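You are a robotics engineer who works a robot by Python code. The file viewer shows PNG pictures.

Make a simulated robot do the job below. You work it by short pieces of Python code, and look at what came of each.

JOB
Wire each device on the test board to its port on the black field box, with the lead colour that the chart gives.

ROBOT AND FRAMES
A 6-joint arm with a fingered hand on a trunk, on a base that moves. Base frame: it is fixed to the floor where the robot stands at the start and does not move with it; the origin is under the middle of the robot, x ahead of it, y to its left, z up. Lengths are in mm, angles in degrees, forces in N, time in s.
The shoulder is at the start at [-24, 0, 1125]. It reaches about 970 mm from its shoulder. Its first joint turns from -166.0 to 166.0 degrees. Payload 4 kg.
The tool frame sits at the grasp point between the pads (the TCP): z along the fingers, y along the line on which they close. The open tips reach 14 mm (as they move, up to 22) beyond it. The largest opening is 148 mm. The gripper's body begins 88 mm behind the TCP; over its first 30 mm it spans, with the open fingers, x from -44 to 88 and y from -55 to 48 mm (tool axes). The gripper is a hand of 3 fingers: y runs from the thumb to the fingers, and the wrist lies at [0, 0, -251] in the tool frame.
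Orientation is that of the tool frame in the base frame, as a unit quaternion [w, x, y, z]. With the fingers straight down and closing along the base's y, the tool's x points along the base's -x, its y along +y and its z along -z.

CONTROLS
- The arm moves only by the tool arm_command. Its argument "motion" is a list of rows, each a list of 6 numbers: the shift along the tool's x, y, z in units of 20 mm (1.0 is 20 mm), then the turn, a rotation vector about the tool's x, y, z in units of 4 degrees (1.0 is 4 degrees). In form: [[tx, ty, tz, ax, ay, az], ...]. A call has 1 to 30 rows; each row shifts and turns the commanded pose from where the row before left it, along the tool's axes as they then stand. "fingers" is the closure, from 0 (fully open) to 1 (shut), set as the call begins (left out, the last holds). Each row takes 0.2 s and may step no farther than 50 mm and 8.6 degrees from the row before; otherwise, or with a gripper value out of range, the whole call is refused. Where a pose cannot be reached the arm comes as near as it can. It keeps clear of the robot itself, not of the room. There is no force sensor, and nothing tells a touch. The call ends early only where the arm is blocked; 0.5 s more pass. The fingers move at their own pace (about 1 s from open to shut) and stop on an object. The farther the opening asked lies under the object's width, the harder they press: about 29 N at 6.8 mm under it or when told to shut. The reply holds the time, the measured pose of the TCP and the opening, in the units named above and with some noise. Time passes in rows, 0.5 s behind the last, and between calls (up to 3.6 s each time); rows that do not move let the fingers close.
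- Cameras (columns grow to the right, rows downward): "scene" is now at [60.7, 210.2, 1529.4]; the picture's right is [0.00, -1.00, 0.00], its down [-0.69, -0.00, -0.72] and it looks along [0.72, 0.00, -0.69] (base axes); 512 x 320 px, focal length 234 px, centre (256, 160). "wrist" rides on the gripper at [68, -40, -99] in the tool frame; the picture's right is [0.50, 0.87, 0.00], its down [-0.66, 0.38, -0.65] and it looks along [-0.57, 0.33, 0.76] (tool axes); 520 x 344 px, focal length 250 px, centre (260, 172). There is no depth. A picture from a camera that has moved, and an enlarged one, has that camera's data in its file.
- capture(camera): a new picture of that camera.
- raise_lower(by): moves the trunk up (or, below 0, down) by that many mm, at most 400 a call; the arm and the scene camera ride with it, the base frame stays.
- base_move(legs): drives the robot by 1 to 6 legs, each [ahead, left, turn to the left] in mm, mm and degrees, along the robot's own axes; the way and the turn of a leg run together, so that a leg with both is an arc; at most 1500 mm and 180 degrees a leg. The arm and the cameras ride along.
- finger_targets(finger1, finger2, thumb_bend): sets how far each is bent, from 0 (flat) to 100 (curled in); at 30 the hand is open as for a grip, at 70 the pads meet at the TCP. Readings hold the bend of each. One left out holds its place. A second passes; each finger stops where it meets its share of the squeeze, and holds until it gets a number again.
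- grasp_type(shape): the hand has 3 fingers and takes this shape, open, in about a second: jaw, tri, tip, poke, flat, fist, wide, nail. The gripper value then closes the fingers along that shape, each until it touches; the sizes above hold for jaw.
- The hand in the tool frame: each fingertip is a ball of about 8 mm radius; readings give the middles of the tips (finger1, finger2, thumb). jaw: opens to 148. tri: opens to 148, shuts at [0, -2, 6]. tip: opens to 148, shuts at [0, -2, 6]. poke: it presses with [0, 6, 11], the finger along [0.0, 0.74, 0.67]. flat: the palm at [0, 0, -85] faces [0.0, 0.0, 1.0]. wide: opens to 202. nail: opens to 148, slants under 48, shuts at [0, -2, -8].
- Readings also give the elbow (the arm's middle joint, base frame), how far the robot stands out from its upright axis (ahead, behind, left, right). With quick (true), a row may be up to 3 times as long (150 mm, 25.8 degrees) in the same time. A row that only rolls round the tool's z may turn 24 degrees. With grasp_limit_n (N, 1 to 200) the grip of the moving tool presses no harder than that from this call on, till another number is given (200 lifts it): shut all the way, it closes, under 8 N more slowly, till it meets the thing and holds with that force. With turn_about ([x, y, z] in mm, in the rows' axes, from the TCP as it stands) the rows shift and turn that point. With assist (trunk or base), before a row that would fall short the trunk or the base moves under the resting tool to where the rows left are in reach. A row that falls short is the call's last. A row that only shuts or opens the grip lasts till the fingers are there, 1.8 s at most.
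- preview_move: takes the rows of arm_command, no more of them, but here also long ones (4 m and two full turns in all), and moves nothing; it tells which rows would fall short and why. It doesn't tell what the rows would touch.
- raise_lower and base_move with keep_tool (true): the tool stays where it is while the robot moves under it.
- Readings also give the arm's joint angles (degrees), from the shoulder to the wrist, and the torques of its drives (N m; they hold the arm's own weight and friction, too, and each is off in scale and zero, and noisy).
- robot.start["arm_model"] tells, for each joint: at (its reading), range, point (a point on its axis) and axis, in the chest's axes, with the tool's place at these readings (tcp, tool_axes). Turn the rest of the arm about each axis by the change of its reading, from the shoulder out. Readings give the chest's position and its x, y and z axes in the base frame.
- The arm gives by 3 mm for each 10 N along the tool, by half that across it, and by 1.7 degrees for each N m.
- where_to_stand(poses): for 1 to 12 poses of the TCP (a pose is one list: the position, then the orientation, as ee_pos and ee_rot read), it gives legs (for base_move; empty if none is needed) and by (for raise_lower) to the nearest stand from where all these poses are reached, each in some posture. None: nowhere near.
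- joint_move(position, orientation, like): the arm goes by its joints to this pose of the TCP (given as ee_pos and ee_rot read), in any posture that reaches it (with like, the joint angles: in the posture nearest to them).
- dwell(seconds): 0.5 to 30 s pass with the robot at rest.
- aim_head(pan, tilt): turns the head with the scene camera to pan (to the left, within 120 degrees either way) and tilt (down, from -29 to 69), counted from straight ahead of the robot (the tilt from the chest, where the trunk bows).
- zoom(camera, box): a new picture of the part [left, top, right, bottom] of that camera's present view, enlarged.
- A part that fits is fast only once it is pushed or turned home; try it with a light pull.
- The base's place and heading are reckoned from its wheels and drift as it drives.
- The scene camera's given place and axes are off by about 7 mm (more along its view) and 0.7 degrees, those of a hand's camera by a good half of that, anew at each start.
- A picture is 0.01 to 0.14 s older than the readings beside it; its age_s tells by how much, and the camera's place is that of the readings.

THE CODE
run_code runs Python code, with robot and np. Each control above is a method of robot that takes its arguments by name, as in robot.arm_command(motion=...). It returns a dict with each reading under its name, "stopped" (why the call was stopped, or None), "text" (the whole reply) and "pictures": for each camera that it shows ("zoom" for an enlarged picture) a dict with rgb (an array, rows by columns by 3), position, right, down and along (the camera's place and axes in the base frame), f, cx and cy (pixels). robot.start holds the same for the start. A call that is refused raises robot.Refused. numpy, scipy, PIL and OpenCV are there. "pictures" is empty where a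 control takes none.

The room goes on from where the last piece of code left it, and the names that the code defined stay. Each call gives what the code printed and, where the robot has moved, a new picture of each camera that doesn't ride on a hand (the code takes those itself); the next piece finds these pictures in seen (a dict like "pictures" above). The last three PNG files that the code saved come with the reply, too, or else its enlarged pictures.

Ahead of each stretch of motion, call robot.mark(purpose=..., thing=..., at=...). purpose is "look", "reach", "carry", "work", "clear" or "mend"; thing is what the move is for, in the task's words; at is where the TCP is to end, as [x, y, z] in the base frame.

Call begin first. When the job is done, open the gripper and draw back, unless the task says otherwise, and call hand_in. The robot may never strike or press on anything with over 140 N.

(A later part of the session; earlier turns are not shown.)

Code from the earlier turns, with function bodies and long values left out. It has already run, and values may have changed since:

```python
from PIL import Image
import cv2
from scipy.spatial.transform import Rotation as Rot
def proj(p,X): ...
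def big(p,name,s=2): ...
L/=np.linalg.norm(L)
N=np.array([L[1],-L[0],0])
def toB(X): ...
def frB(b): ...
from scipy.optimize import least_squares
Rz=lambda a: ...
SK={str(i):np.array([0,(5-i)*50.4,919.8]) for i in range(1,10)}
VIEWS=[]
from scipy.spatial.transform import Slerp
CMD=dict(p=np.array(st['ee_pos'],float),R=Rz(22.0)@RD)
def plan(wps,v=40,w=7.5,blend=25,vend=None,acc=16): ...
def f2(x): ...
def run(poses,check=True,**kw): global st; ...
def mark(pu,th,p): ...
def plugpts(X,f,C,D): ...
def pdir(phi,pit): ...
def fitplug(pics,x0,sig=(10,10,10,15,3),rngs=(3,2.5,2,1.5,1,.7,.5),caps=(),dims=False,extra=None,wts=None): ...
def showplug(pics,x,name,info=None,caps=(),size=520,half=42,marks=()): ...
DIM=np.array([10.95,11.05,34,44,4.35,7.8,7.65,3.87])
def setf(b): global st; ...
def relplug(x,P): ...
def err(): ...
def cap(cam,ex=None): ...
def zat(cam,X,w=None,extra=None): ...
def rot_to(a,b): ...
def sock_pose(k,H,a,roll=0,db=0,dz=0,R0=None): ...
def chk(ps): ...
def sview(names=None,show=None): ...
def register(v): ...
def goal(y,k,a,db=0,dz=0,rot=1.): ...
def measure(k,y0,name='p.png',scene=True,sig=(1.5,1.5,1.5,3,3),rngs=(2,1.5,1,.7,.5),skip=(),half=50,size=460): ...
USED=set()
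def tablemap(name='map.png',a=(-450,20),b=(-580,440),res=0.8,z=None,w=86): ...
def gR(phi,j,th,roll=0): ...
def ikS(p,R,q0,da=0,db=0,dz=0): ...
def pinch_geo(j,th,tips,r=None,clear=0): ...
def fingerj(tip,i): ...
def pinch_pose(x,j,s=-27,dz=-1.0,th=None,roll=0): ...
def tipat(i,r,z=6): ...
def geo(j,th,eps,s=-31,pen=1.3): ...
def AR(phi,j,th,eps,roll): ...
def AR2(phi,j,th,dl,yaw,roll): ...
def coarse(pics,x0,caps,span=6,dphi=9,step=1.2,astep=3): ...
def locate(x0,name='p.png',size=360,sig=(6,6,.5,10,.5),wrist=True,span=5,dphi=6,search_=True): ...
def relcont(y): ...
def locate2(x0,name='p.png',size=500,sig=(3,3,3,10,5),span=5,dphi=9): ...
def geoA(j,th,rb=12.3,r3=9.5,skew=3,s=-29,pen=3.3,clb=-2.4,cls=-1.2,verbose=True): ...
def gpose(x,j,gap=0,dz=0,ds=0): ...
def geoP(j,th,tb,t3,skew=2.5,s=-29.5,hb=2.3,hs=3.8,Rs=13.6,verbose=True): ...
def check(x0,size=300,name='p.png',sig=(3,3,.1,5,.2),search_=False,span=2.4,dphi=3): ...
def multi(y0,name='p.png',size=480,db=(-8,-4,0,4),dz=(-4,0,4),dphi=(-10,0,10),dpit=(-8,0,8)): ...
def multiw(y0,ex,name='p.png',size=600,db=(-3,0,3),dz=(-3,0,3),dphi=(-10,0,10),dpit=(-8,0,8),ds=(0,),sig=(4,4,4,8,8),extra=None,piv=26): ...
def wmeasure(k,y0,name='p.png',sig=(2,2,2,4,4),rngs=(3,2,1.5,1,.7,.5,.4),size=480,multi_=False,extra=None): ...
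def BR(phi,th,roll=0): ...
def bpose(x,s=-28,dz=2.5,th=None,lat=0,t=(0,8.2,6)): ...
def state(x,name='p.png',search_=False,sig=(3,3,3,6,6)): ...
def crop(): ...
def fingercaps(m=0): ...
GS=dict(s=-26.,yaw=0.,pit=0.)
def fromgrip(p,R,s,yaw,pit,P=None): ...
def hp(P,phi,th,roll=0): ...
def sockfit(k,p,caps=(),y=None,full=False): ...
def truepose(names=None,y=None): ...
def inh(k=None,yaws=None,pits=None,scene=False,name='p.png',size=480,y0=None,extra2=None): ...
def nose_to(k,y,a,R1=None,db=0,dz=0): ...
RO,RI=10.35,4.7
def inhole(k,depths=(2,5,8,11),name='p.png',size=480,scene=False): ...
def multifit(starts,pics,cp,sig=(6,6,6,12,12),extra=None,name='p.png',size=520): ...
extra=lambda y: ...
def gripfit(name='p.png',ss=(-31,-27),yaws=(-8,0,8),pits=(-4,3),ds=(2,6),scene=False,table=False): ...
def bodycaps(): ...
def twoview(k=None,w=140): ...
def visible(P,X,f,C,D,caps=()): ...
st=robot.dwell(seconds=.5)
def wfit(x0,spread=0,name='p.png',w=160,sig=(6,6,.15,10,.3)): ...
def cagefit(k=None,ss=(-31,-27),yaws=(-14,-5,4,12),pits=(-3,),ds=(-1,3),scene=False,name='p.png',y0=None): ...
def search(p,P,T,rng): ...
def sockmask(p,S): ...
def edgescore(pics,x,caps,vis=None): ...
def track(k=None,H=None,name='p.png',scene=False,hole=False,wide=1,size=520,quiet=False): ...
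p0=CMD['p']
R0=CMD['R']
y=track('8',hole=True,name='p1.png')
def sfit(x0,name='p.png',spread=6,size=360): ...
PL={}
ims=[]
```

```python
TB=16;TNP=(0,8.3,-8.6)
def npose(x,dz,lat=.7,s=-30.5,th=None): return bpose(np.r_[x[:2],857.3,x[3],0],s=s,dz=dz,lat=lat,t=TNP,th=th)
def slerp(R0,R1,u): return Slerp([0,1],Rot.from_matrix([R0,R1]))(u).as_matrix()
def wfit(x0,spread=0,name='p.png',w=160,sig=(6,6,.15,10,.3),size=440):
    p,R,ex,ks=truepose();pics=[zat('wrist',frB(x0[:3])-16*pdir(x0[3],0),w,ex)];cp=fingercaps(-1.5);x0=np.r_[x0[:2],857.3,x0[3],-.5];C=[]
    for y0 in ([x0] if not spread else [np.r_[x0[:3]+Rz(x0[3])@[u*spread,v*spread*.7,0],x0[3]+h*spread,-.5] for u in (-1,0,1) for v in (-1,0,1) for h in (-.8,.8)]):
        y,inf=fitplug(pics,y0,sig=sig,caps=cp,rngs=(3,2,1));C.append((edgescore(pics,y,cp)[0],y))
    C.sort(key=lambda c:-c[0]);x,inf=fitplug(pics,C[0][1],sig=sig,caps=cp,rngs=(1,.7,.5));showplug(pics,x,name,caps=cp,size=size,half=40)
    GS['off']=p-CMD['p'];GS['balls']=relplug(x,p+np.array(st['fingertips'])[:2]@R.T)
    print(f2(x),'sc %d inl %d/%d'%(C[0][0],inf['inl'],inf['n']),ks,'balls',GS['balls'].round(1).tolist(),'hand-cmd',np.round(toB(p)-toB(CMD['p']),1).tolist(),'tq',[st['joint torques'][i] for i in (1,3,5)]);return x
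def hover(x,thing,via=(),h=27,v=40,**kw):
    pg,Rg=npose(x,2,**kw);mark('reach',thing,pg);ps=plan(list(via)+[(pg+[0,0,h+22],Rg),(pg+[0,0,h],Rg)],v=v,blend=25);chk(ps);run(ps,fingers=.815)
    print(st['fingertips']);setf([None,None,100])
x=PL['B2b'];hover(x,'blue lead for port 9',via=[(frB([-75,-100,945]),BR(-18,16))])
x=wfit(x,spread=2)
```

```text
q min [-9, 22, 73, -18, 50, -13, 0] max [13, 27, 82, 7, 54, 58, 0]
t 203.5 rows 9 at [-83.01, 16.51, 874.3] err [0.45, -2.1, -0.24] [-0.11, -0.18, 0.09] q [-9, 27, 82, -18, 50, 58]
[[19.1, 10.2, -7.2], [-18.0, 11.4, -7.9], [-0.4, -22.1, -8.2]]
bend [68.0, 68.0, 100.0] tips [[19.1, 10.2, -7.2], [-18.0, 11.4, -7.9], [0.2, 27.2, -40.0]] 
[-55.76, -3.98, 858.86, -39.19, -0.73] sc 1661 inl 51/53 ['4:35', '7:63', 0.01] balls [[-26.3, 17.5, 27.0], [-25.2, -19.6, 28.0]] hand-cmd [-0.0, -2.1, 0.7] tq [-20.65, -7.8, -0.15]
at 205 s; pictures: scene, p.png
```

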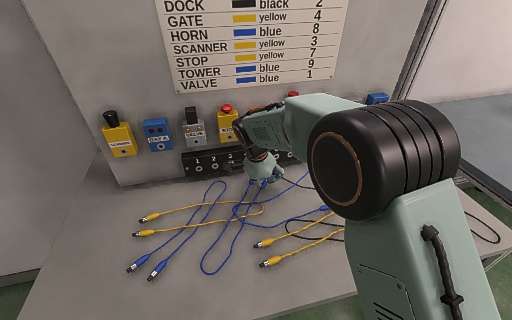

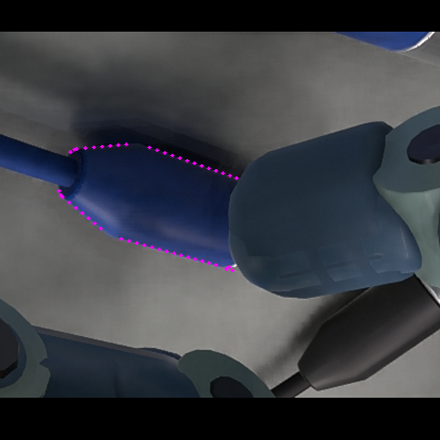

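```python
def fitplug(pics,x0,sig=(10,10,10,15,3),rngs=(3,2.5,2,1.5,1,.7,.5),caps=(),extra=None):
    x0=np.array(x0,float);x=x0.copy();sig=np.array(sig,float);D=DIM
    for rng in rngs:
        X=frB(x[:3]);f=pdir(*x[3:5]);M=[]
        for p in pics:
            P,T=plugpts(X,f,p['position'],D);e,n,sc,ok,w=search(p,P,T,rng);ok&=visible(P,X,f,p['position'],D,caps);M.append((e,n,sc,ok,w))
        def res(y):
            r=[]
            for p,(e,n,sc,ok,w) in zip(pics,M):
                P,_=plugpts(frB(y[:3]),pdir(*y[3:5]),p['position'],D);u=(((proj(p,P)-e)*n).sum(1)/sc*w)[ok]/max(.17,rng/5);r.append(np.sign(u)*np.sqrt(np.log1p(u*u)))
            r.append((y-x0)/sig)
            if extra:r.append(extra(y))
            return np.concatenate(r)
        s=least_squares(res,x,x_scale=1.,max_nfev=25);x=s.x
    return x,dict(M=M,inl=int((np.abs(s.fun)<1.09).sum()),n=len(s.fun),sd=np.sqrt(np.diag(np.linalg.pinv(s.jac.T@s.jac))))
x=np.array([-54.8,-4.6,857.3,-39.1,-.5])
ps=plan([npose(x,9,-1,s=-28),npose(x,8,-11,s=-28),npose(x,5,-21,s=-28),npose(x,6,-15,s=-29)],v=8,blend=3);run(ps)
x=wfit(np.r_[x[:3]+Rz(x[3])@[0,-14,0],x[3]-6,-.5],spread=4)
big(cap('wrist'),'w.png')
```

```text
t 206.3 rows 6 at [-92.55, 4.61, 852.3] err [-0.31, -1.53, -0.07] [-0.12, -0.14, -0.29] q [-8, 27, 86, -19, 46, 59]
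[-66.89, -16.36, 857.11, -49.79, -1.61] sc 2187 inl 72/74 [] balls [[-27.4, 14.6, 4.5], [-19.8, -21.7, 5.8]] hand-cmd [-0.3, -1.5, -0.1] tq [-20.16, -7.83, -0.04]
at 207 s; pictures: scene, p.png, w.png
```

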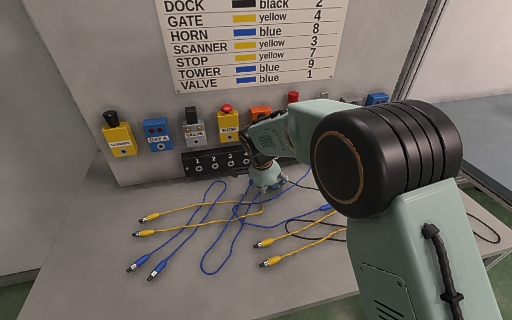

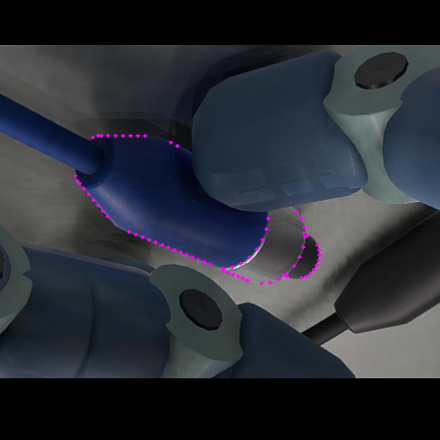

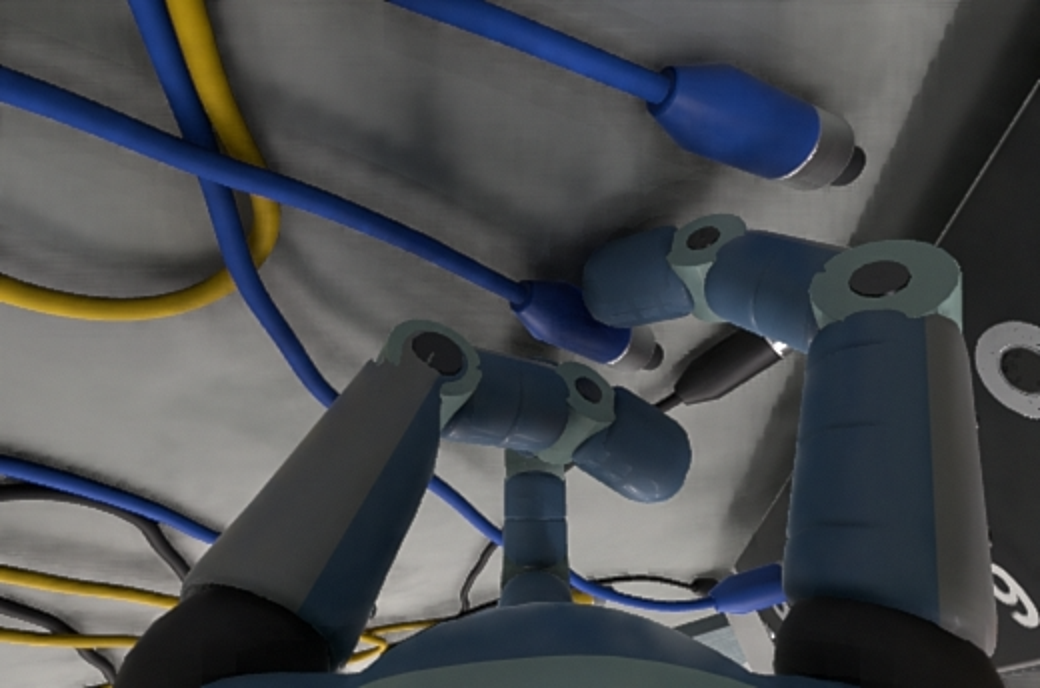

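```python
def settle(x,dz=2.2,lat=.7,s=-30.5,**kw):
    pg,Rg=npose(x,dz,lat,s,**kw);o=GS['off']*[1,1,0]*.7;run(plan([(pg-o,Rg)],v=5,w=4))
settle(x,dz=3.0,lat=1.5)
x=wfit(x,spread=2)
```

```text
t 207.7 rows 3 at [-89.59, 13.02, 848.5] err [-0.13, -0.6, -1.01] [-0.06, -0.17, 0.06] q [-9, 29, 83, -21, 50, 71]
[-64.07, -13.79, 857.19, -50.63, -0.69] sc 1705 inl 62/62 [] balls [[-28.8, 16.7, 1.0], [-27.2, -20.3, 1.9]] hand-cmd [-0.1, -0.6, -1.0] tq [-20.4, -7.73, 0.06]
at 208 s; pictures: scene, p.png
```

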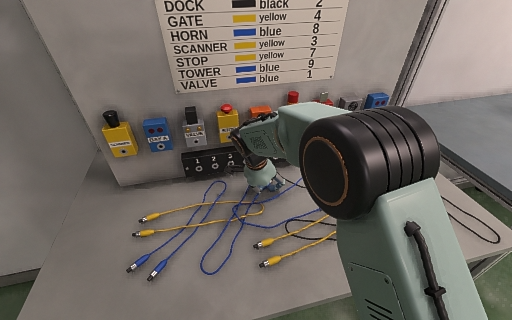

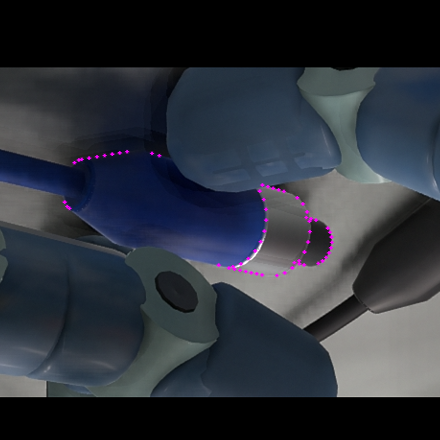

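```python
run([(CMD['p']+2.5*pdir(x[3]+90,0)+[0,0,1.4],CMD['R'])])
x=wfit(x)
big(cap('wrist'),'w.png')
```

```text
t 208.2 rows 1 at [-88.38, 14.68, 849.4] err [-0.68, -0.27, -1.04] [-0.11, -0.18, 0.02] q [-10, 29, 82, -21, 50, 71]
[-64.09, -14.56, 857.31, -50.69, -0.49] sc 1664 inl 61/62 [] balls [[-30.0, 19.5, 2.3], [-28.4, -17.6, 3.3]] hand-cmd [-0.7, -0.3, -1.0] tq [-20.89, -7.86, -0.06]
at 208 s; pictures: scene, p.png, w.png
```

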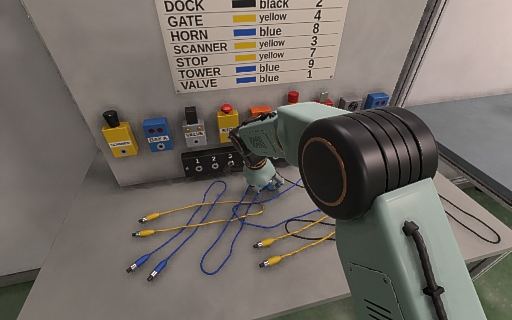

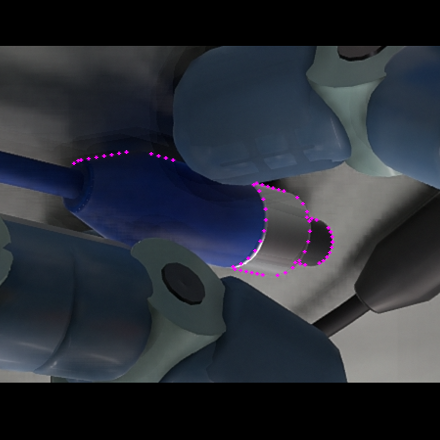

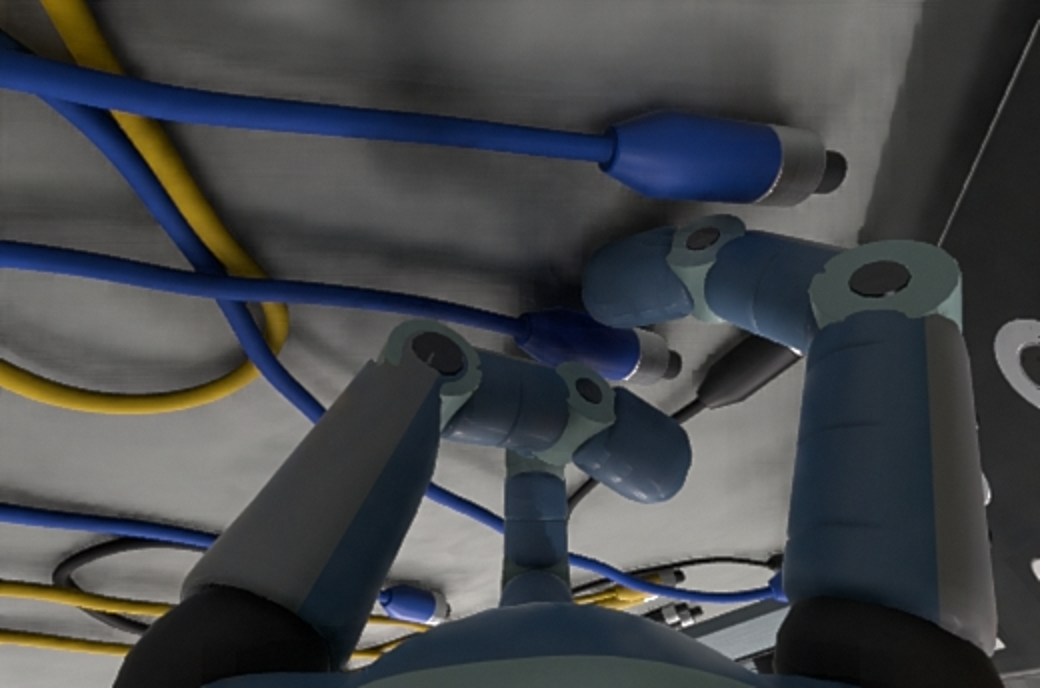

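```python
def close():
    setf([100,100,None]);print(st['joint torques'],err()[0].round(1));return cagefit(ss=(-29.5,),yaws=(-16,-8,0,8,15),pits=(-3,),ds=(-1,3))
x=close()
```

```text
bend [74.0, 74.0, 100.0] tips [[12.9, 2.7, -11.9], [-12.1, 1.9, -12.3], [-0.7, 28.9, -37.9]] 
[-0.55, -21.13, -1.01, -7.64, -0.19, -0.07, 0.07] [-0.6 -0.5 -1. ]
[(1199, [-68.6, -6.8, 859.9, -49.5, -6.1]), (1198, [-68.6, -6.8, 859.9, -49.5, -6.1]), (1134, [-68.4, -7.9, 858.8, -50.0, -6.4]), (947, [-62.8, 3.5, 866.6, -24.3, 10.0])]
[-68.51, -7.08, 859.66, -49.43, -6.03] 46 47 sd [0.17, 0.91, 0.6, 0.26, 0.38]
[] balls [[-29.4, 12.4, -0.4], [-30.4, -12.6, -0.4]] in hand: yaw 0.3 tilt 22.2 [0.67, 30.14, -1.19]
at 209 s; pictures: scene, p.png
```

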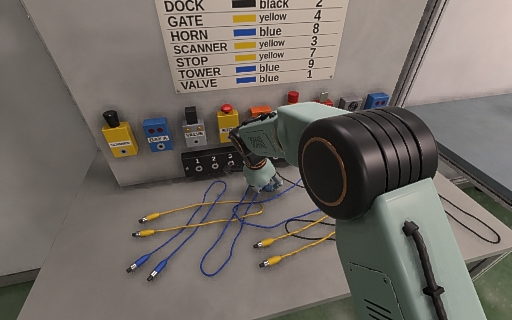

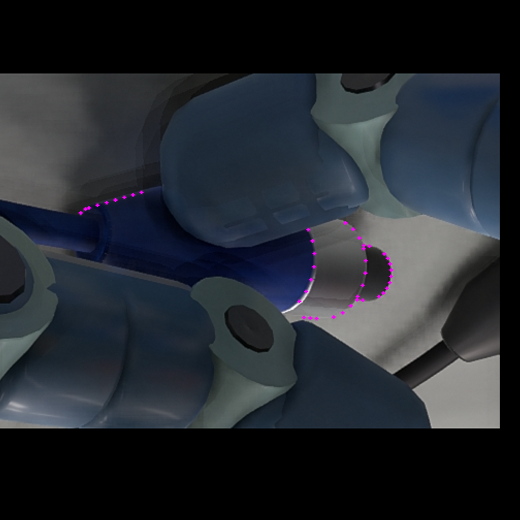

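```python
PP=np.array([0,2.3,-11.7])
def standoff(k,H,a=-17,tilt=None):
    H=(H[0].copy(),H[1].copy())
    if tilt is not None:
        yw=np.arcsin(H[1][0]);f=np.array([np.sin(yw),np.cos(yw)*np.cos(np.radians(tilt)),np.cos(yw)*np.sin(np.radians(tilt))]);H=(H[0]+29.5*(f-H[1]),f)
    return sock_pose(k,H,a,R0=BR(0,17))
def carry(k,via,thing,v=30,w=7,tilt=18,a=-17):
    p1,R1=standoff(k,GS['H'],a,tilt);mark('carry',thing,p1)
    ps=plan([(CMD['p']+[0,0,14],CMD['R'])]+[hp(P,ph,th) for P,ph,th in via]+[(p1-8*N,R1),(p1,R1)],v=v,w=w,blend=18);chk(ps);run(ps);print(st['fingertips'])
    big(cap('wrist'),'w.png');return track(k,wide=1.5)
y=carry('9',[([-98,-25,905],-65,16),([-102,-150,932],-78,16),([-104,-262,918],-72,16),([-88,-238,906],-30,17)],'blue lead to port 9')
```

```text
q min [-9, 26, 70, -20, 46, -24, 0] max [19, 32, 81, 12, 63, 80, 0]
t 214.5 rows 23 at [-46.59, -208.83, 890.5] err [-1.2, -1.09, 0.05] [-0.12, 0.08, -0.14] q [19, 32, 71, 12, 50, -24]
[[12.0, 2.6, -11.9], [-12.2, 3.1, -12.0], [-0.7, 28.9, -37.9]]
['9:35', 0.0] sc 1291 inl 48/48 pinch [-29.8, -0.5, -0.1] in hand: yaw 0.1 tilt 21.0 | ang [-0.4, -3.1] ring [-17.68, -1.76, -1.31] nose [-6.69, -1.84, -1.9] tq [1.04, -22.49, -7.97, 0.11, -0.33]
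at 216 s; pictures: scene, w.png, p.png
```

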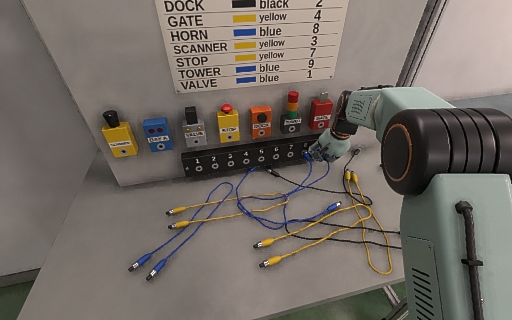

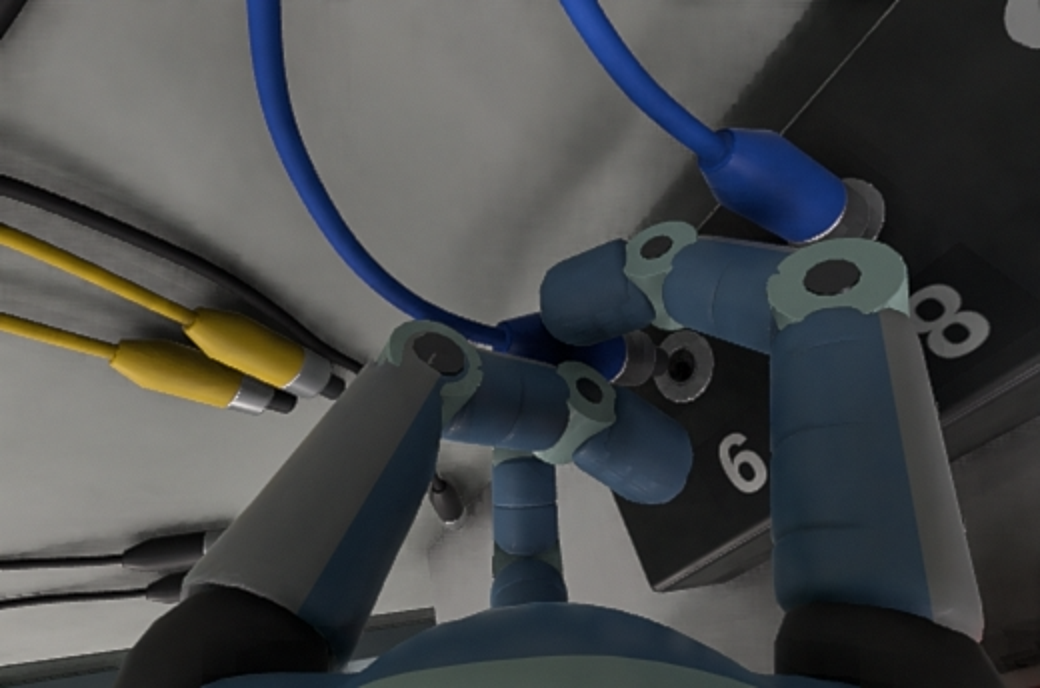

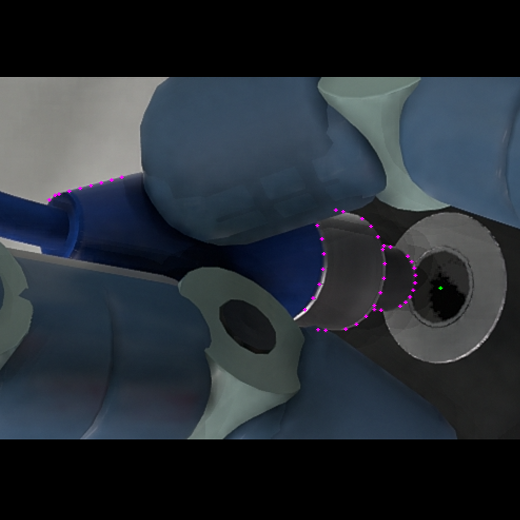

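```python
def aim(k,y,thing,a=-13.5,rot=1.):
    mark('work',thing,goal(y,k,0)[0]);run(plan([goal(y,k,a,rot=rot)],v=5,w=2.5));return track(k,name='p1.png',size=420)
def noseoff(k,y): return toB(frB(y[:3])+11*pdir(*y[3:5]))-SK[k]
def start(k,y,depth=5.5):
    o=noseoff(k,y);c=-o[1]*L-[0,0,o[2]];D=depth-o[0];p0=CMD['p'];R0=CMD['R']
    run([(p0+c+N*d,R0) for d in (max(.5,-o[0]-1.5),(D-o[0])/2,D)]);return track(k,hole=True,name='p2.png',size=420)
y=aim('9',y,'blue lead into port 9')
if np.hypot(*noseoff('9',y)[1:])<1.6 and np.abs(y[3:]).max()<3: y=start('9',y)
```

```text
t 216.6 rows 2 at [-41.45, -208.1, 890.0] err [-0.83, -0.99, -0.46] [-0.1, 0.06, -0.07] q [19, 31, 74, 14, 45, -26]
['9:38', 0.0] sc 1188 inl 46/47 pinch [-30.2, -0.3, 0.2] in hand: yaw 0.2 tilt 20.8 | ang [0.1, 0.2] ring [-12.89, -0.0, -0.96] nose [-1.89, 0.02, -0.92] tq [0.94, -22.33, -8.08, 0.09, -0.3]
t 217.5 rows 3 at [-35.37, -207.75, 891.8] err [-1.82, -1.17, 0.03] [-0.08, 0.16, -0.06] q [19, 32, 72, 14, 46, -26]
['9:24', 0.0] sc 807 inl 35/36 pinch [-29.6, -0.2, 0.8] in hand: yaw 0.1 tilt 21.7 | ang [0.1, -0.8] ring [-7.48, 0.03, 0.08] nose [3.51, 0.05, -0.08] tq [0.54, -23.66, -9.61, 0.53, -1.3]
at 218 s; pictures: scene, p1.png, p2.png
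```

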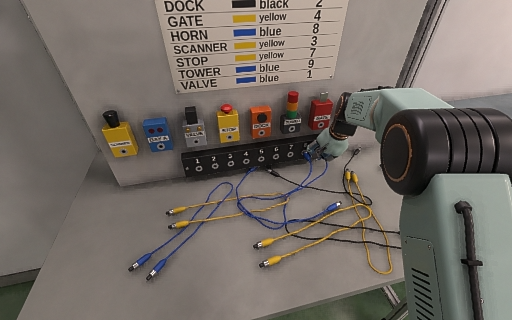

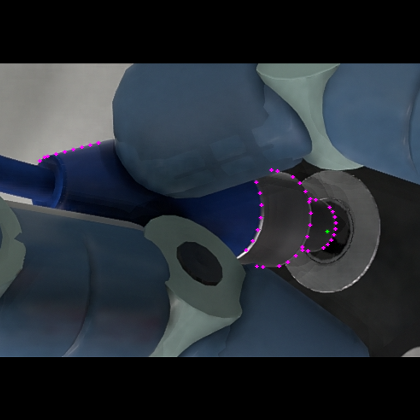

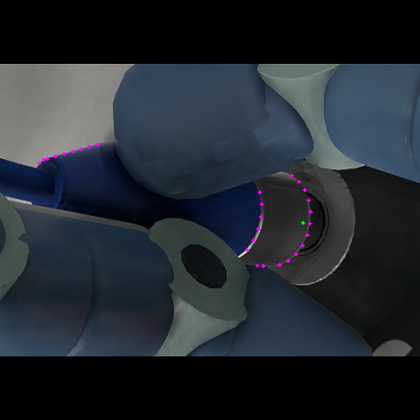

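```python
def home(k,y,extra=8.):
    D=.3-y[0]+extra;p0=CMD['p'];R0=CMD['R']
    run([(p0+N*D*u+[0,0,.6*u],R0) for u in (.15,.4,.65,.87,1)]);GS['H']=(GS['H'][0]-1.5*GS['H'][1],GS['H'][1]);return track(k,hole=True,name='p1.png',size=420)
def pull(k,d=10.2):
    p0=CMD['p'];R0=CMD['R'];run([(p0-N*d*u-[0,0,.6*u],R0) for u in (.3,.7,1)]);GS['H']=(GS['H'][0]+3*GS['H'][1],GS['H'][1]);return track(k,hole=True,name='p2.png',size=420)
y=home('9',y)
if y[0]>-.5: y=pull('9')
big(zat('wrist',frB(SK['9'])-6*N,60),'w.png',1)
```

```text
t 219.1 rows 5 at [-23.27, -207.13, 891.4] err [-5.95, -0.09, -0.71] [0.01, 0.13, -0.18] q [18, 34, 68, 13, 48, -24]
[] sc 481 inl 22/23 pinch [-29.8, -0.2, 0.7] in hand: yaw -1.5 tilt 22.5 | ang [-1.6, -1.5] ring [-0.06, 0.01, 0.05] nose [10.93, -0.29, -0.24] tq [-1.68, -25.13, -13.92, 1.18, -3.23]
t 220.5 rows 3 at [-28.93, -205.39, 890.7] err [-0.75, 0.93, -1.02] [-0.06, 0.05, -0.06] q [18, 33, 70, 13, 47, -25]
[] sc 516 inl 23/24 pinch [-30.0, -0.1, 0.1] in hand: yaw -2.6 tilt 21.4 | ang [-2.6, -0.4] ring [-0.37, 0.21, -0.09] nose [10.62, -0.3, -0.16] tq [1.14, -22.86, -8.33, 0.13, -0.16]
at 220 s; pictures: scene, p1.png, p2.png, w.png
```

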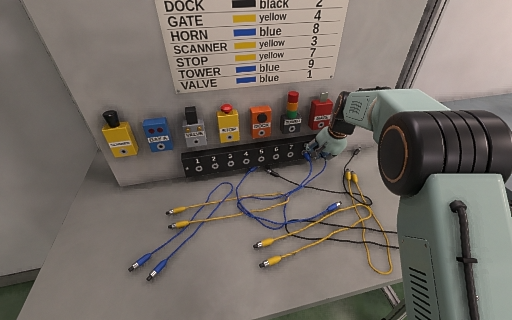

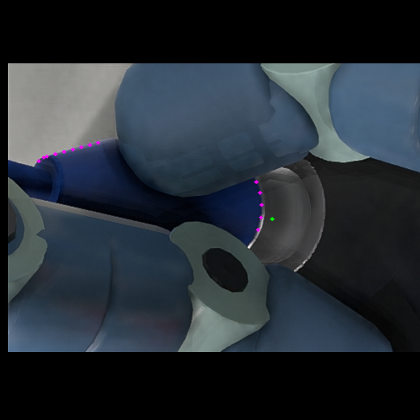

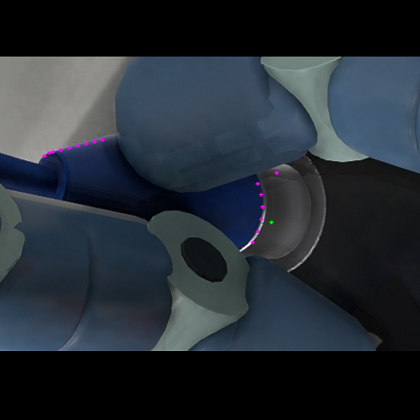

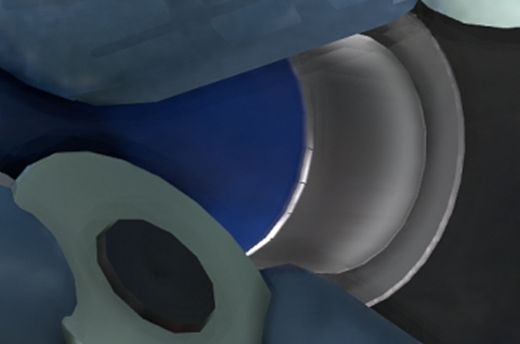

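```python
def gap(k,g0=0.,name='g.png'):
    X0=frB(SK[k]);p=zat('wrist',X0-3*N,60);e1=p['position']-X0;e1-=(e1@N)*N;e1/=np.linalg.norm(e1);e2=np.cross(N,e1);an=np.radians(np.arange(-48,49,4))
    U=np.outer(np.cos(an),e1)+np.outer(np.sin(an),e2);T=np.vstack([-np.outer(np.sin(an),e1)+np.outer(np.cos(an),e2)]*3);m=len(an)
    def pts(d): c=X0+d[0]*e1+d[1]*e2;return np.vstack([c+RO*U,c-d[2]*N+7.72*U,c-(d[2]+11.1)*N+7.8*U])
    vis=visible(pts([0,0,g0]),np.zeros(3),N,p['position'],DIM,fingercaps(-2));best=None
    for u in (-2,-1,0,1,2):
      for v in (-1.2,0,1.2):
        for g in (g0,g0+1.5):
            d=np.array([u,v,g],float)
            for rng in (1.2,.6,.35):
                e,n,sc,ok,w=search(p,pts(d),T,rng);ok&=vis
                s=least_squares(lambda z:np.r_[(((proj(p,pts(z))-e)*n).sum(1)/sc*w)[ok]/max(.08,rng/5),z/3],d,loss='cauchy');d=s.x
            q=(w[ok]*(np.abs(s.fun[:-3])<1.5)).sum()
            if best is None or q>best[0]: best=(q,d,ok)
    q,d,ok=best;im=np.asarray(p['rgb']).astype(np.uint8).copy()
    for uv in proj(p,pts(d))[ok]: cv2.circle(im,(int(uv[0]),int(uv[1])),1,(255,0,255),-1)
    Image.fromarray(im).save(name);print('gap %.2f'%d[2],'q %.0f'%q,f2(d[:2]),'tq',[st['joint torques'][i] for i in (0,1,3,4,5)]);return d[2]
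g1=gap('9',name='g1.png')
run([(CMD['p']-N*3-.7*L,CMD['R'])])
g2=gap('9',name='g2.png')
```

```text
gap 0.26 q 57 [0.28, -1.87] tq [1.14, -22.86, -8.33, 0.13, -0.16]
t 220.9 rows 1 at [-29.78, -207.52, 891.3] err [1.1, 0.24, -0.21] [-0.14, 0.04, 0.03] q [18, 32, 70, 14, 46, -25]
gap 0.34 q 56 [1.26, -0.67] tq [2.41, -21.91, -7.64, -0.36, 0.39]
at 221 s; pictures: scene, g1.png, g2.png
```

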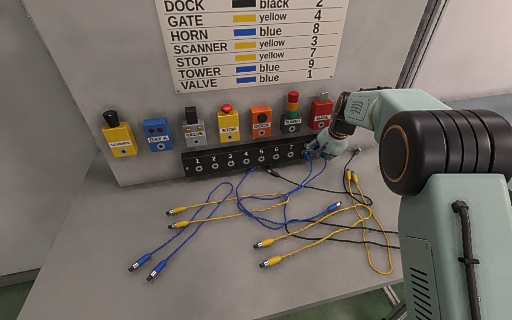

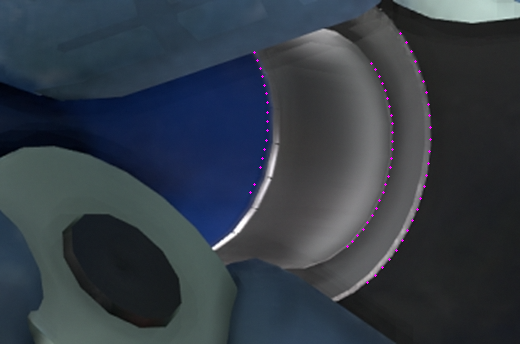

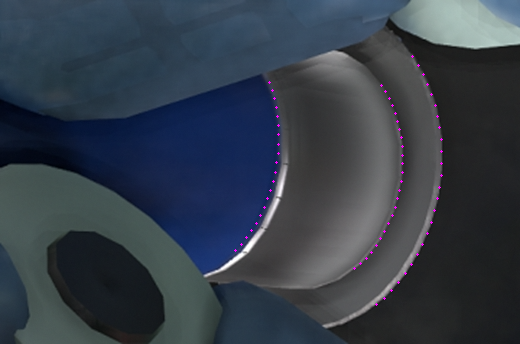

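```python
def release(k,thing,up=55,back=25):
    global st
    p2=CMD['p']-back*N+[0,0,up];mark('clear',thing,p2)
    setf([63,63,None])
    run(plan([(CMD['p']-7*N+[0,0,3],CMD['R']),(CMD['p']-14*N+[0,0,16],CMD['R']),(p2,CMD['R'])],v=25,blend=6,acc=9));USED.add(k)
release('9','blue lead in port 9')
big(zat('scene',frB(SK['9'])-20*N+26*L,80),'s.png')
tablemap('map.png',a=(-440,20),b=(-420,440),res=0.6)
```

```text
bend [68.0, 67.0, 100.0] tips [[14.1, 7.9, 0.9], [-14.8, 7.7, 0.6], [-0.1, 28.2, -40.1]] 
t 223.9 rows 6 at [-56.67, -206.82, 947.0] err [-0.71, 0.65, -0.39] [-0.14, 0.18, -0.05] q [20, 26, 73, 13, 51, -25]
at 224 s; pictures: scene, s.png, map.png
```

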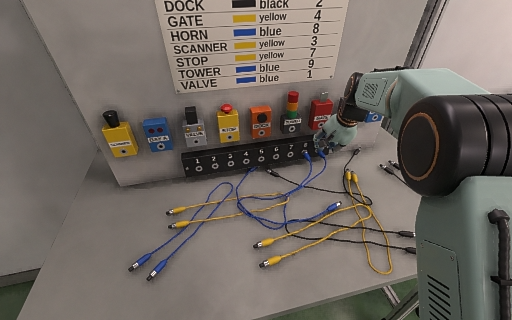

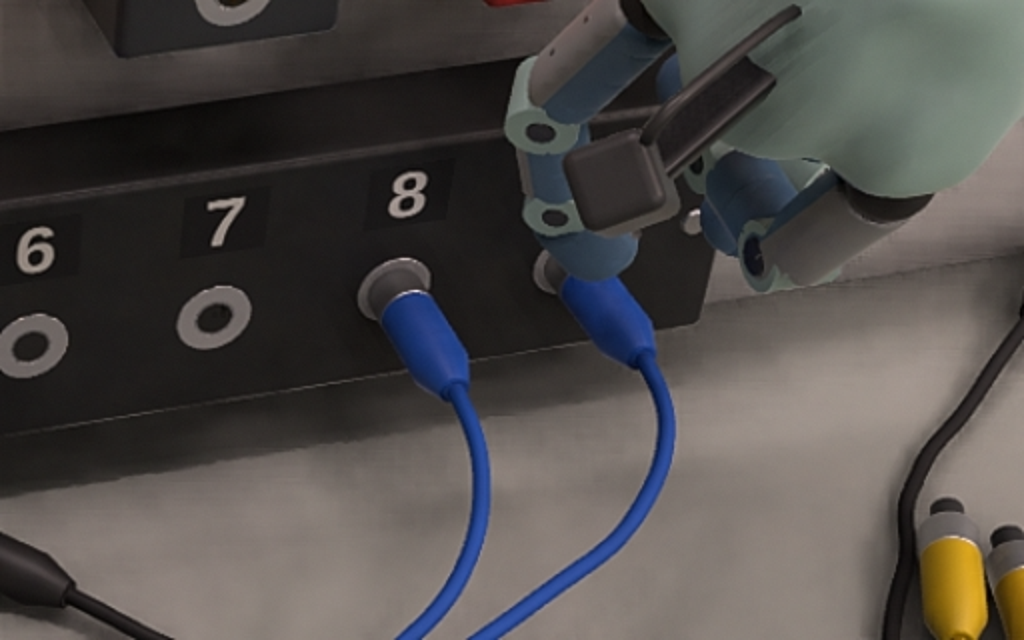

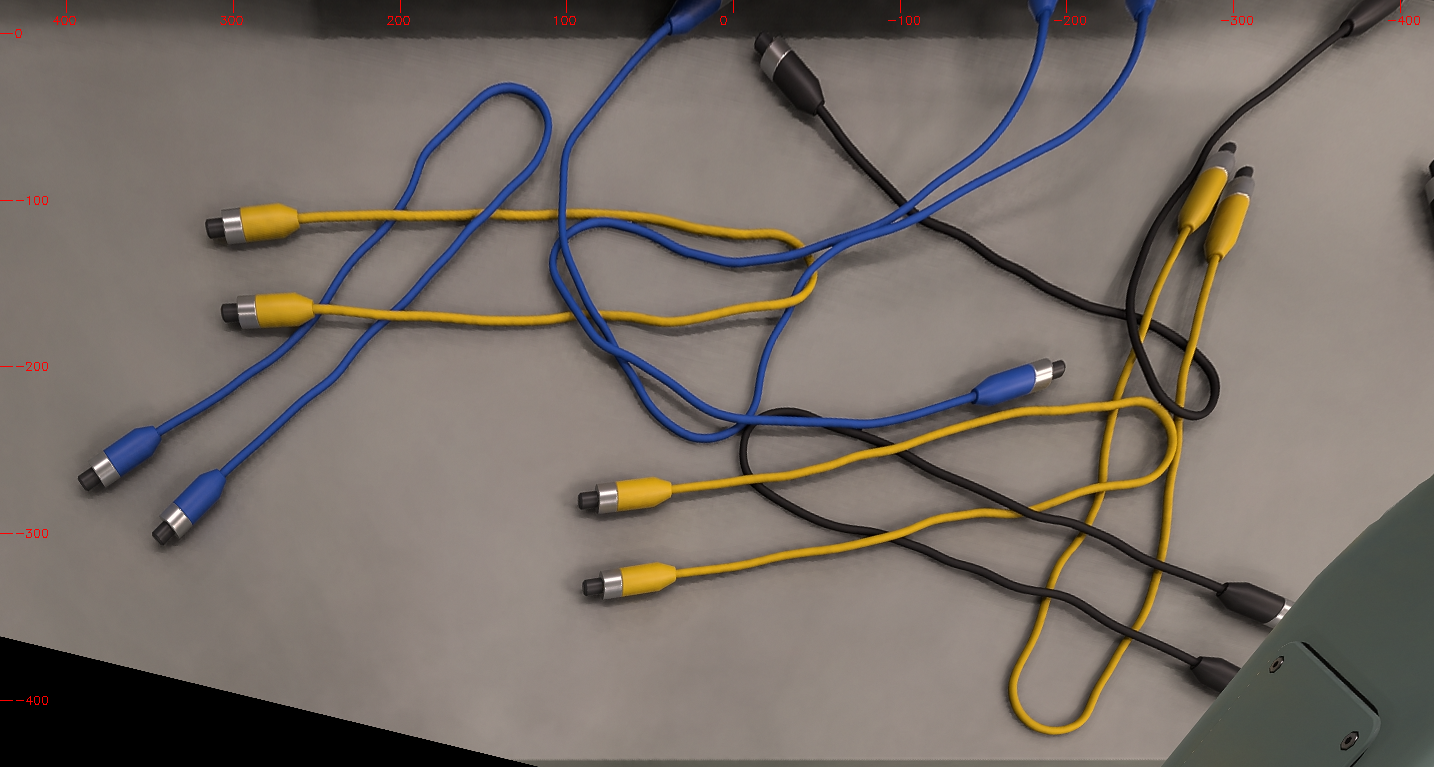

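```python
x=PL['K2a']=sfit(PL['K2a'],spread=3)
def tp_(P,phi,th,t=(0,6.4,5.7),roll=0):
    R=BR(phi,th,roll);return frB(np.array(P,float))-R@np.array(t,float),R
c=x[:3]+Rz(x[3])@[-30,0,0]
mark('mend','black lead, plug by the box',tp_(c+[0,0,5],26,28)[0])
setf([67,67,None])
ps=plan([tp_([-75,-130,935],10,24),tp_(c+[-6,0,40],26,28),tp_(c+[0,0,20],26,28)],v=35,blend=18);chk(ps);run(ps)
x=wfit(x,spread=2)
```

```text
[-14.89, -21.35, 857.27, 40.37, -0.51] sc 2440 102 102
bend [67.0, 67.0, 100.0] tips [[12.2, 7.6, 6.3], [-12.2, 6.4, 6.4], [0.1, 29.5, -37.9]] 
q min [8, 19, 76, 14, 35, -55, 0] max [19, 25, 89, 29, 49, -27, 0]
t 226.8 rows 8 at [-45.51, -44.53, 876.5] err [0.19, -0.03, -1.68] [-0.19, 0.2, -0.34] q [8, 26, 87, 29, 35, -54]
[-15.17, -20.62, 857.36, 41.31, -0.58] sc 1458 inl 53/54 ['4:40', '7:29', 0.01] balls [[-26.5, 10.3, 18.8], [-34.1, -12.9, 18.1]] hand-cmd [0.0, -1.0, -0.8] tq [-20.89, -7.53, -0.3]
at 227 s; pictures: scene, p.png
```

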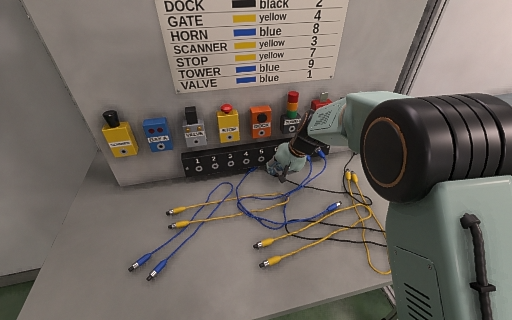

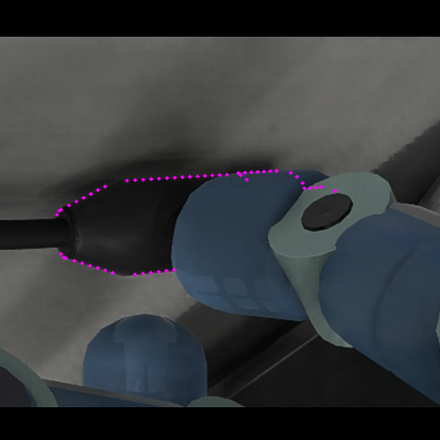

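```python
c=x[:3]+Rz(x[3])@[-28,.5,0]
run(plan([tp_(c+[0,0,6.3],33,28,t=(0,7,6.3))],v=6,w=3));print(st['joint torques'],st['fingertips'])
d=np.array([-52,10,0])
run(plan([tp_(c+[0,0,6.0]+d*.5,33,28,t=(0,7,6.3)),tp_(c+[0,0,6.0]+d,33,28,t=(0,7,6.3))],v=14,blend=3));print(st['joint torques'],st['fingertips'])
x=wfit(np.r_[x[:3]+d,38,0],spread=5)
big(cap('wrist'),'w.png')
```

```text
t 227.9 rows 3 at [-45.23, -45.72, 866.4] err [-0.62, -1.75, 0.82] [-0.17, 0.07, -0.24] q [9, 28, 85, 33, 38, -64]
[0.0, -19.07, -1.05, -6.26, 0.23, 0.15, 0.05] [[12.2, 7.6, 6.3], [-13.2, 7.2, 7.1], [-0.8, 28.0, -37.4]]
t 229.4 rows 5 at [-96.6, -34.08, 866.8] err [-0.64, -0.49, 1.18] [-0.07, -0.08, -0.33] q [9, 21, 98, 38, 33, -70]
[-0.19, -15.68, -0.87, -4.29, -0.31, 0.68, 0.11] [[14.5, 8.2, 7.1], [-11.0, 7.4, 6.1], [0.3, 27.8, -41.1]]
[-63.97, -11.23, 857.41, 33.91, -0.24] sc 1257 inl 43/43 ['3:38', '4:37', '6:25', 0.32] balls [[-29.5, 13.6, 6.8], [-31.2, -11.8, 7.4]] hand-cmd [-0.9, -0.6, 1.2] tq [-15.68, -4.29, 0.68]
at 230 s; pictures: scene, p.png, w.png
```

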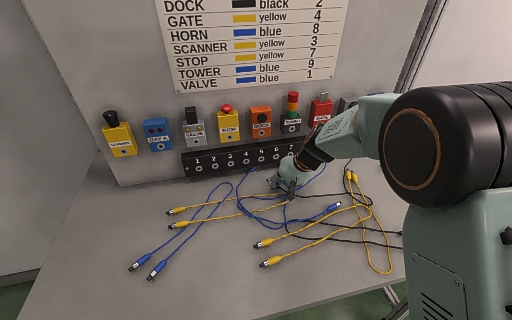

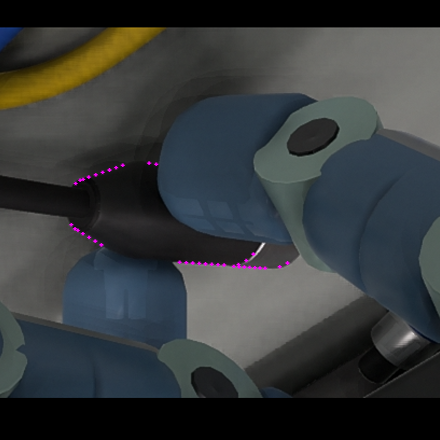

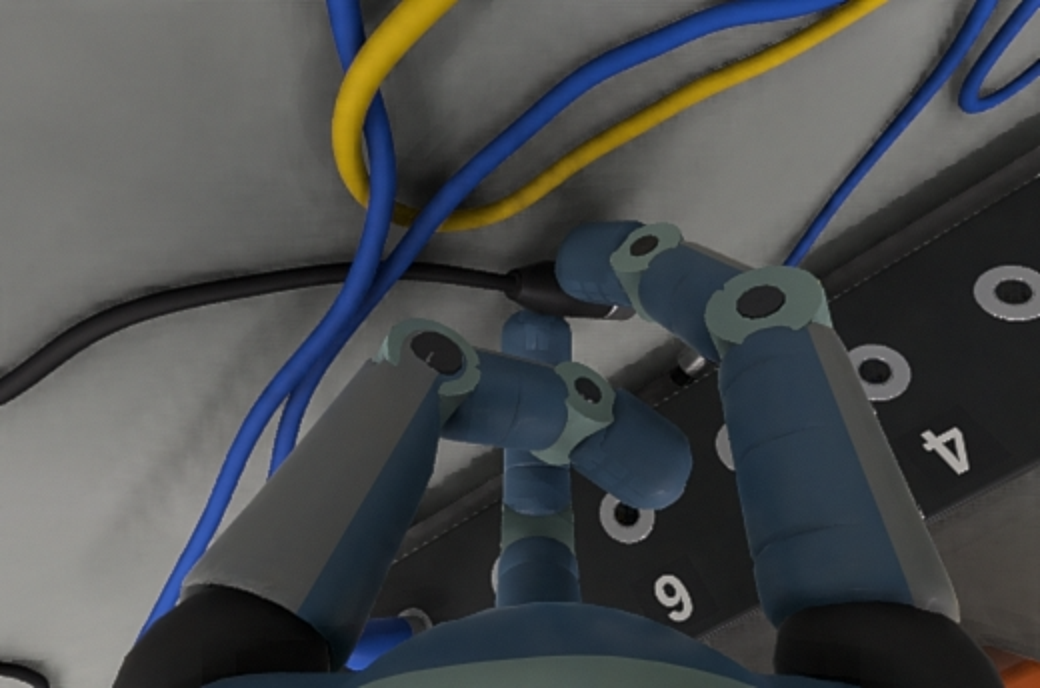

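```python
pg,Rg=npose(x,2)
mark('reach','black lead for port 6',pg)
run(plan([(CMD['p']+[0,0,16],CMD['R']),(pg+[0,0,34],Rg)],v=20,w=6,blend=6))
run([(pg+[0,0,30],Rg)],fingers=.815);print(st['fingertips']);setf([None,None,100])
x=wfit(np.r_[x[:3]+[5,3,0],x[3]+3,0],spread=6)
big(cap('wrist'),'w.png')
```

```text
t 231.0 rows 4 at [-95.31, -30.61, 881.0] err [-0.46, -0.22, -0.81] [-0.12, -0.18, -0.07] q [5, 23, 87, 15, 46, -48]
t 231.8 rows 1 at [-96.35, -30.51, 876.6] err [-1.4, -0.25, -1.2] [-0.16, -0.06, -0.05] q [5, 23, 88, 15, 46, -48]
[[18.4, 10.0, -8.5], [-18.9, 10.0, -7.5], [0.3, -19.8, -7.4]]
bend [68.0, 68.0, 97.0] tips [[19.0, 10.8, -8.1], [-19.2, 11.6, -7.1], [0.4, 25.4, -35.4]] 
[-70.35, -0.02, 857.26, 44.06, -0.45] sc 394 inl 35/40 ['5:37', '6:41', '7:36', 0.09] balls [[-28.6, 11.9, 31.9], [-34.3, -25.9, 31.3]] hand-cmd [-0.8, -0.7, 0.0] tq [-19.72, -7.74, -0.15]
at 233 s; pictures: scene, p.png, w.png
```

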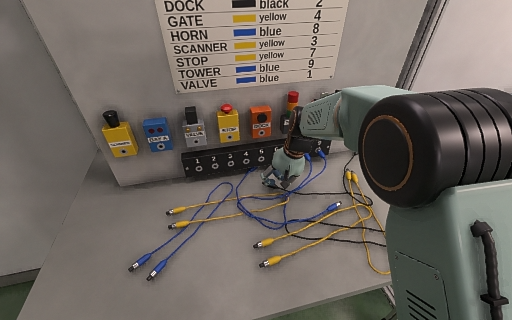

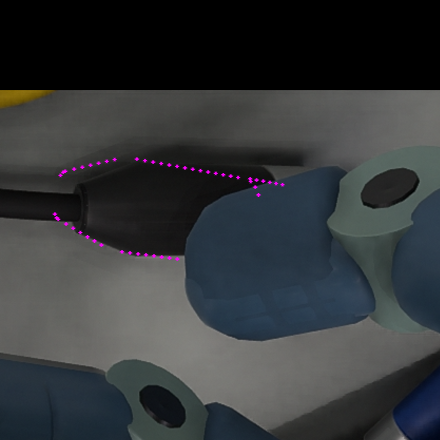

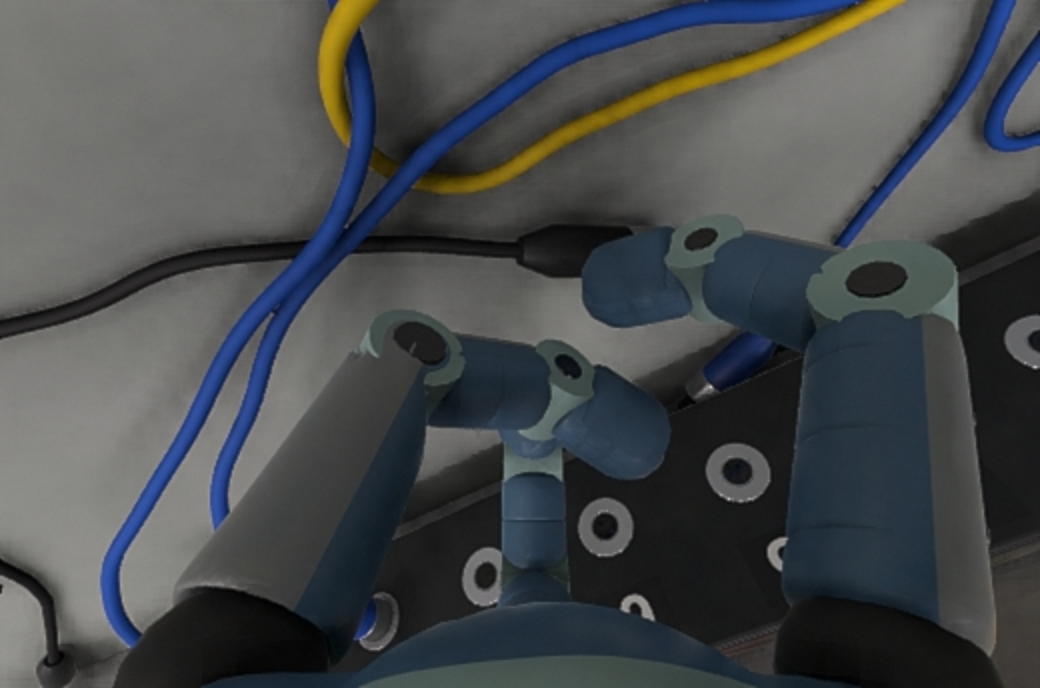

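```python
def wfit(x0,spread=0,name='p.png',w=160,sig=(8,8,.25,12,.4),size=440,scene=False):
    p,R,ex,ks=truepose();Xc=frB(np.r_[x0[:2],857.3])-16*pdir(x0[3],0);pics=[zat('wrist',Xc,w,ex)];cp=fingercaps(-.8)+bodycaps();x0=np.r_[x0[:2],857.3,x0[3],-.5];C=[]
    if scene:
        n=len(VIEWS);exs=None
        if sview([q for q in SK if q not in USED]): exs,_=register(VIEWS[-1])
        del VIEWS[n:];pics.append(zat('scene',Xc,64,exs))
    for y0 in ([x0] if not spread else [np.r_[x0[:3]+Rz(x0[3])@[u*spread,v*spread*.7,0],x0[3]+h*spread,-.5] for u in (-1,-.5,0,.5,1)[::1 if spread>3 else 2] for v in (-1,0,1) for h in (-.8,.8)]):
        y,inf=fitplug(pics,y0,sig=sig,caps=cp,rngs=(3,2,1));C.append((edgescore(pics,y,cp)[0],y))
    C.sort(key=lambda c:-c[0]);y0=C[0][1].copy();y0[2]=857.3;y0[4]=-.5;x,inf=fitplug(pics,y0,sig=sig,caps=cp,rngs=(1.2,.8,.5));showplug(pics,x,name,caps=cp,size=size,half=40)
    GS['off']=p-CMD['p'];GS['balls']=relplug(x,p+np.array(st['fingertips'])[:2]@R.T)
    print(f2(x),'sc %d inl %d/%d'%(C[0][0],inf['inl'],inf['n']),ks,'balls',GS['balls'].round(1).tolist(),'hand-cmd',np.round(toB(p)-toB(CMD['p']),1).tolist(),'tq',[st['joint torques'][i] for i in (1,3,5)]);return x
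st=robot.dwell(seconds=.5)
x=wfit(np.r_[x[:3]+[3,3,0],x[3],0],spread=4,scene=True)
```

```text
[-71.32, 5.37, 857.24, 52.7, -0.43] sc 2691 inl 102/102 ['5:39', '6:39', '7:35', 0.09] balls [[-30.1, 12.0, 32.0], [-41.5, -24.5, 31.3]] hand-cmd [-0.8, -0.7, -0.0] tq [-19.76, -7.8, -0.14]
at 233 s; pictures: scene, p.png
```

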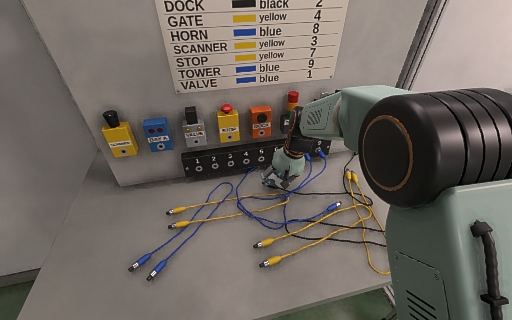

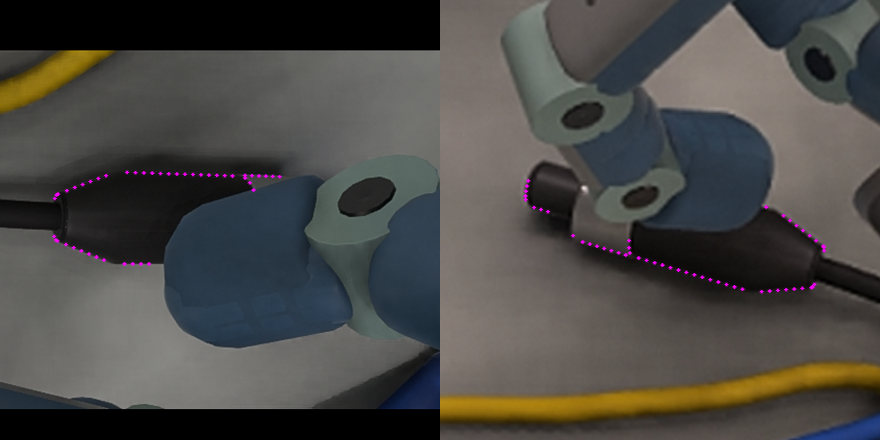

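```python
def descend(x,dz=2.8,lat=.7,s=-31.5,scene=False,**kw):
    pg,Rg=npose(x,dz,lat,s,**kw);o=GS['off']*[1,1,0]*.6;mark('reach',THING,pg)
    run(plan([(pg-o+[0,0,17],Rg),(pg-o,Rg)],v=12,w=7,blend=5));return wfit(x,spread=1.5,scene=scene)
THING='black lead for port 6'
x=descend(x,scene=True)
big(cap('wrist'),'w.png')
```

```text
t 234.7 rows 5 at [-94.49, -23.5, 848.6] err [-0.63, -0.41, -0.72] [-0.12, 0.19, -0.43] q [6, 28, 84, 19, 49, -70]
[-72.24, 5.8, 856.67, 53.11, -0.47] sc 2139 inl 76/79 [] balls [[-28.5, 18.9, 2.7], [-28.0, -19.3, 1.9]] hand-cmd [-0.6, -0.4, -0.7] tq [-20.94, -7.3, -0.14]
at 235 s; pictures: scene, p.png, w.png
```

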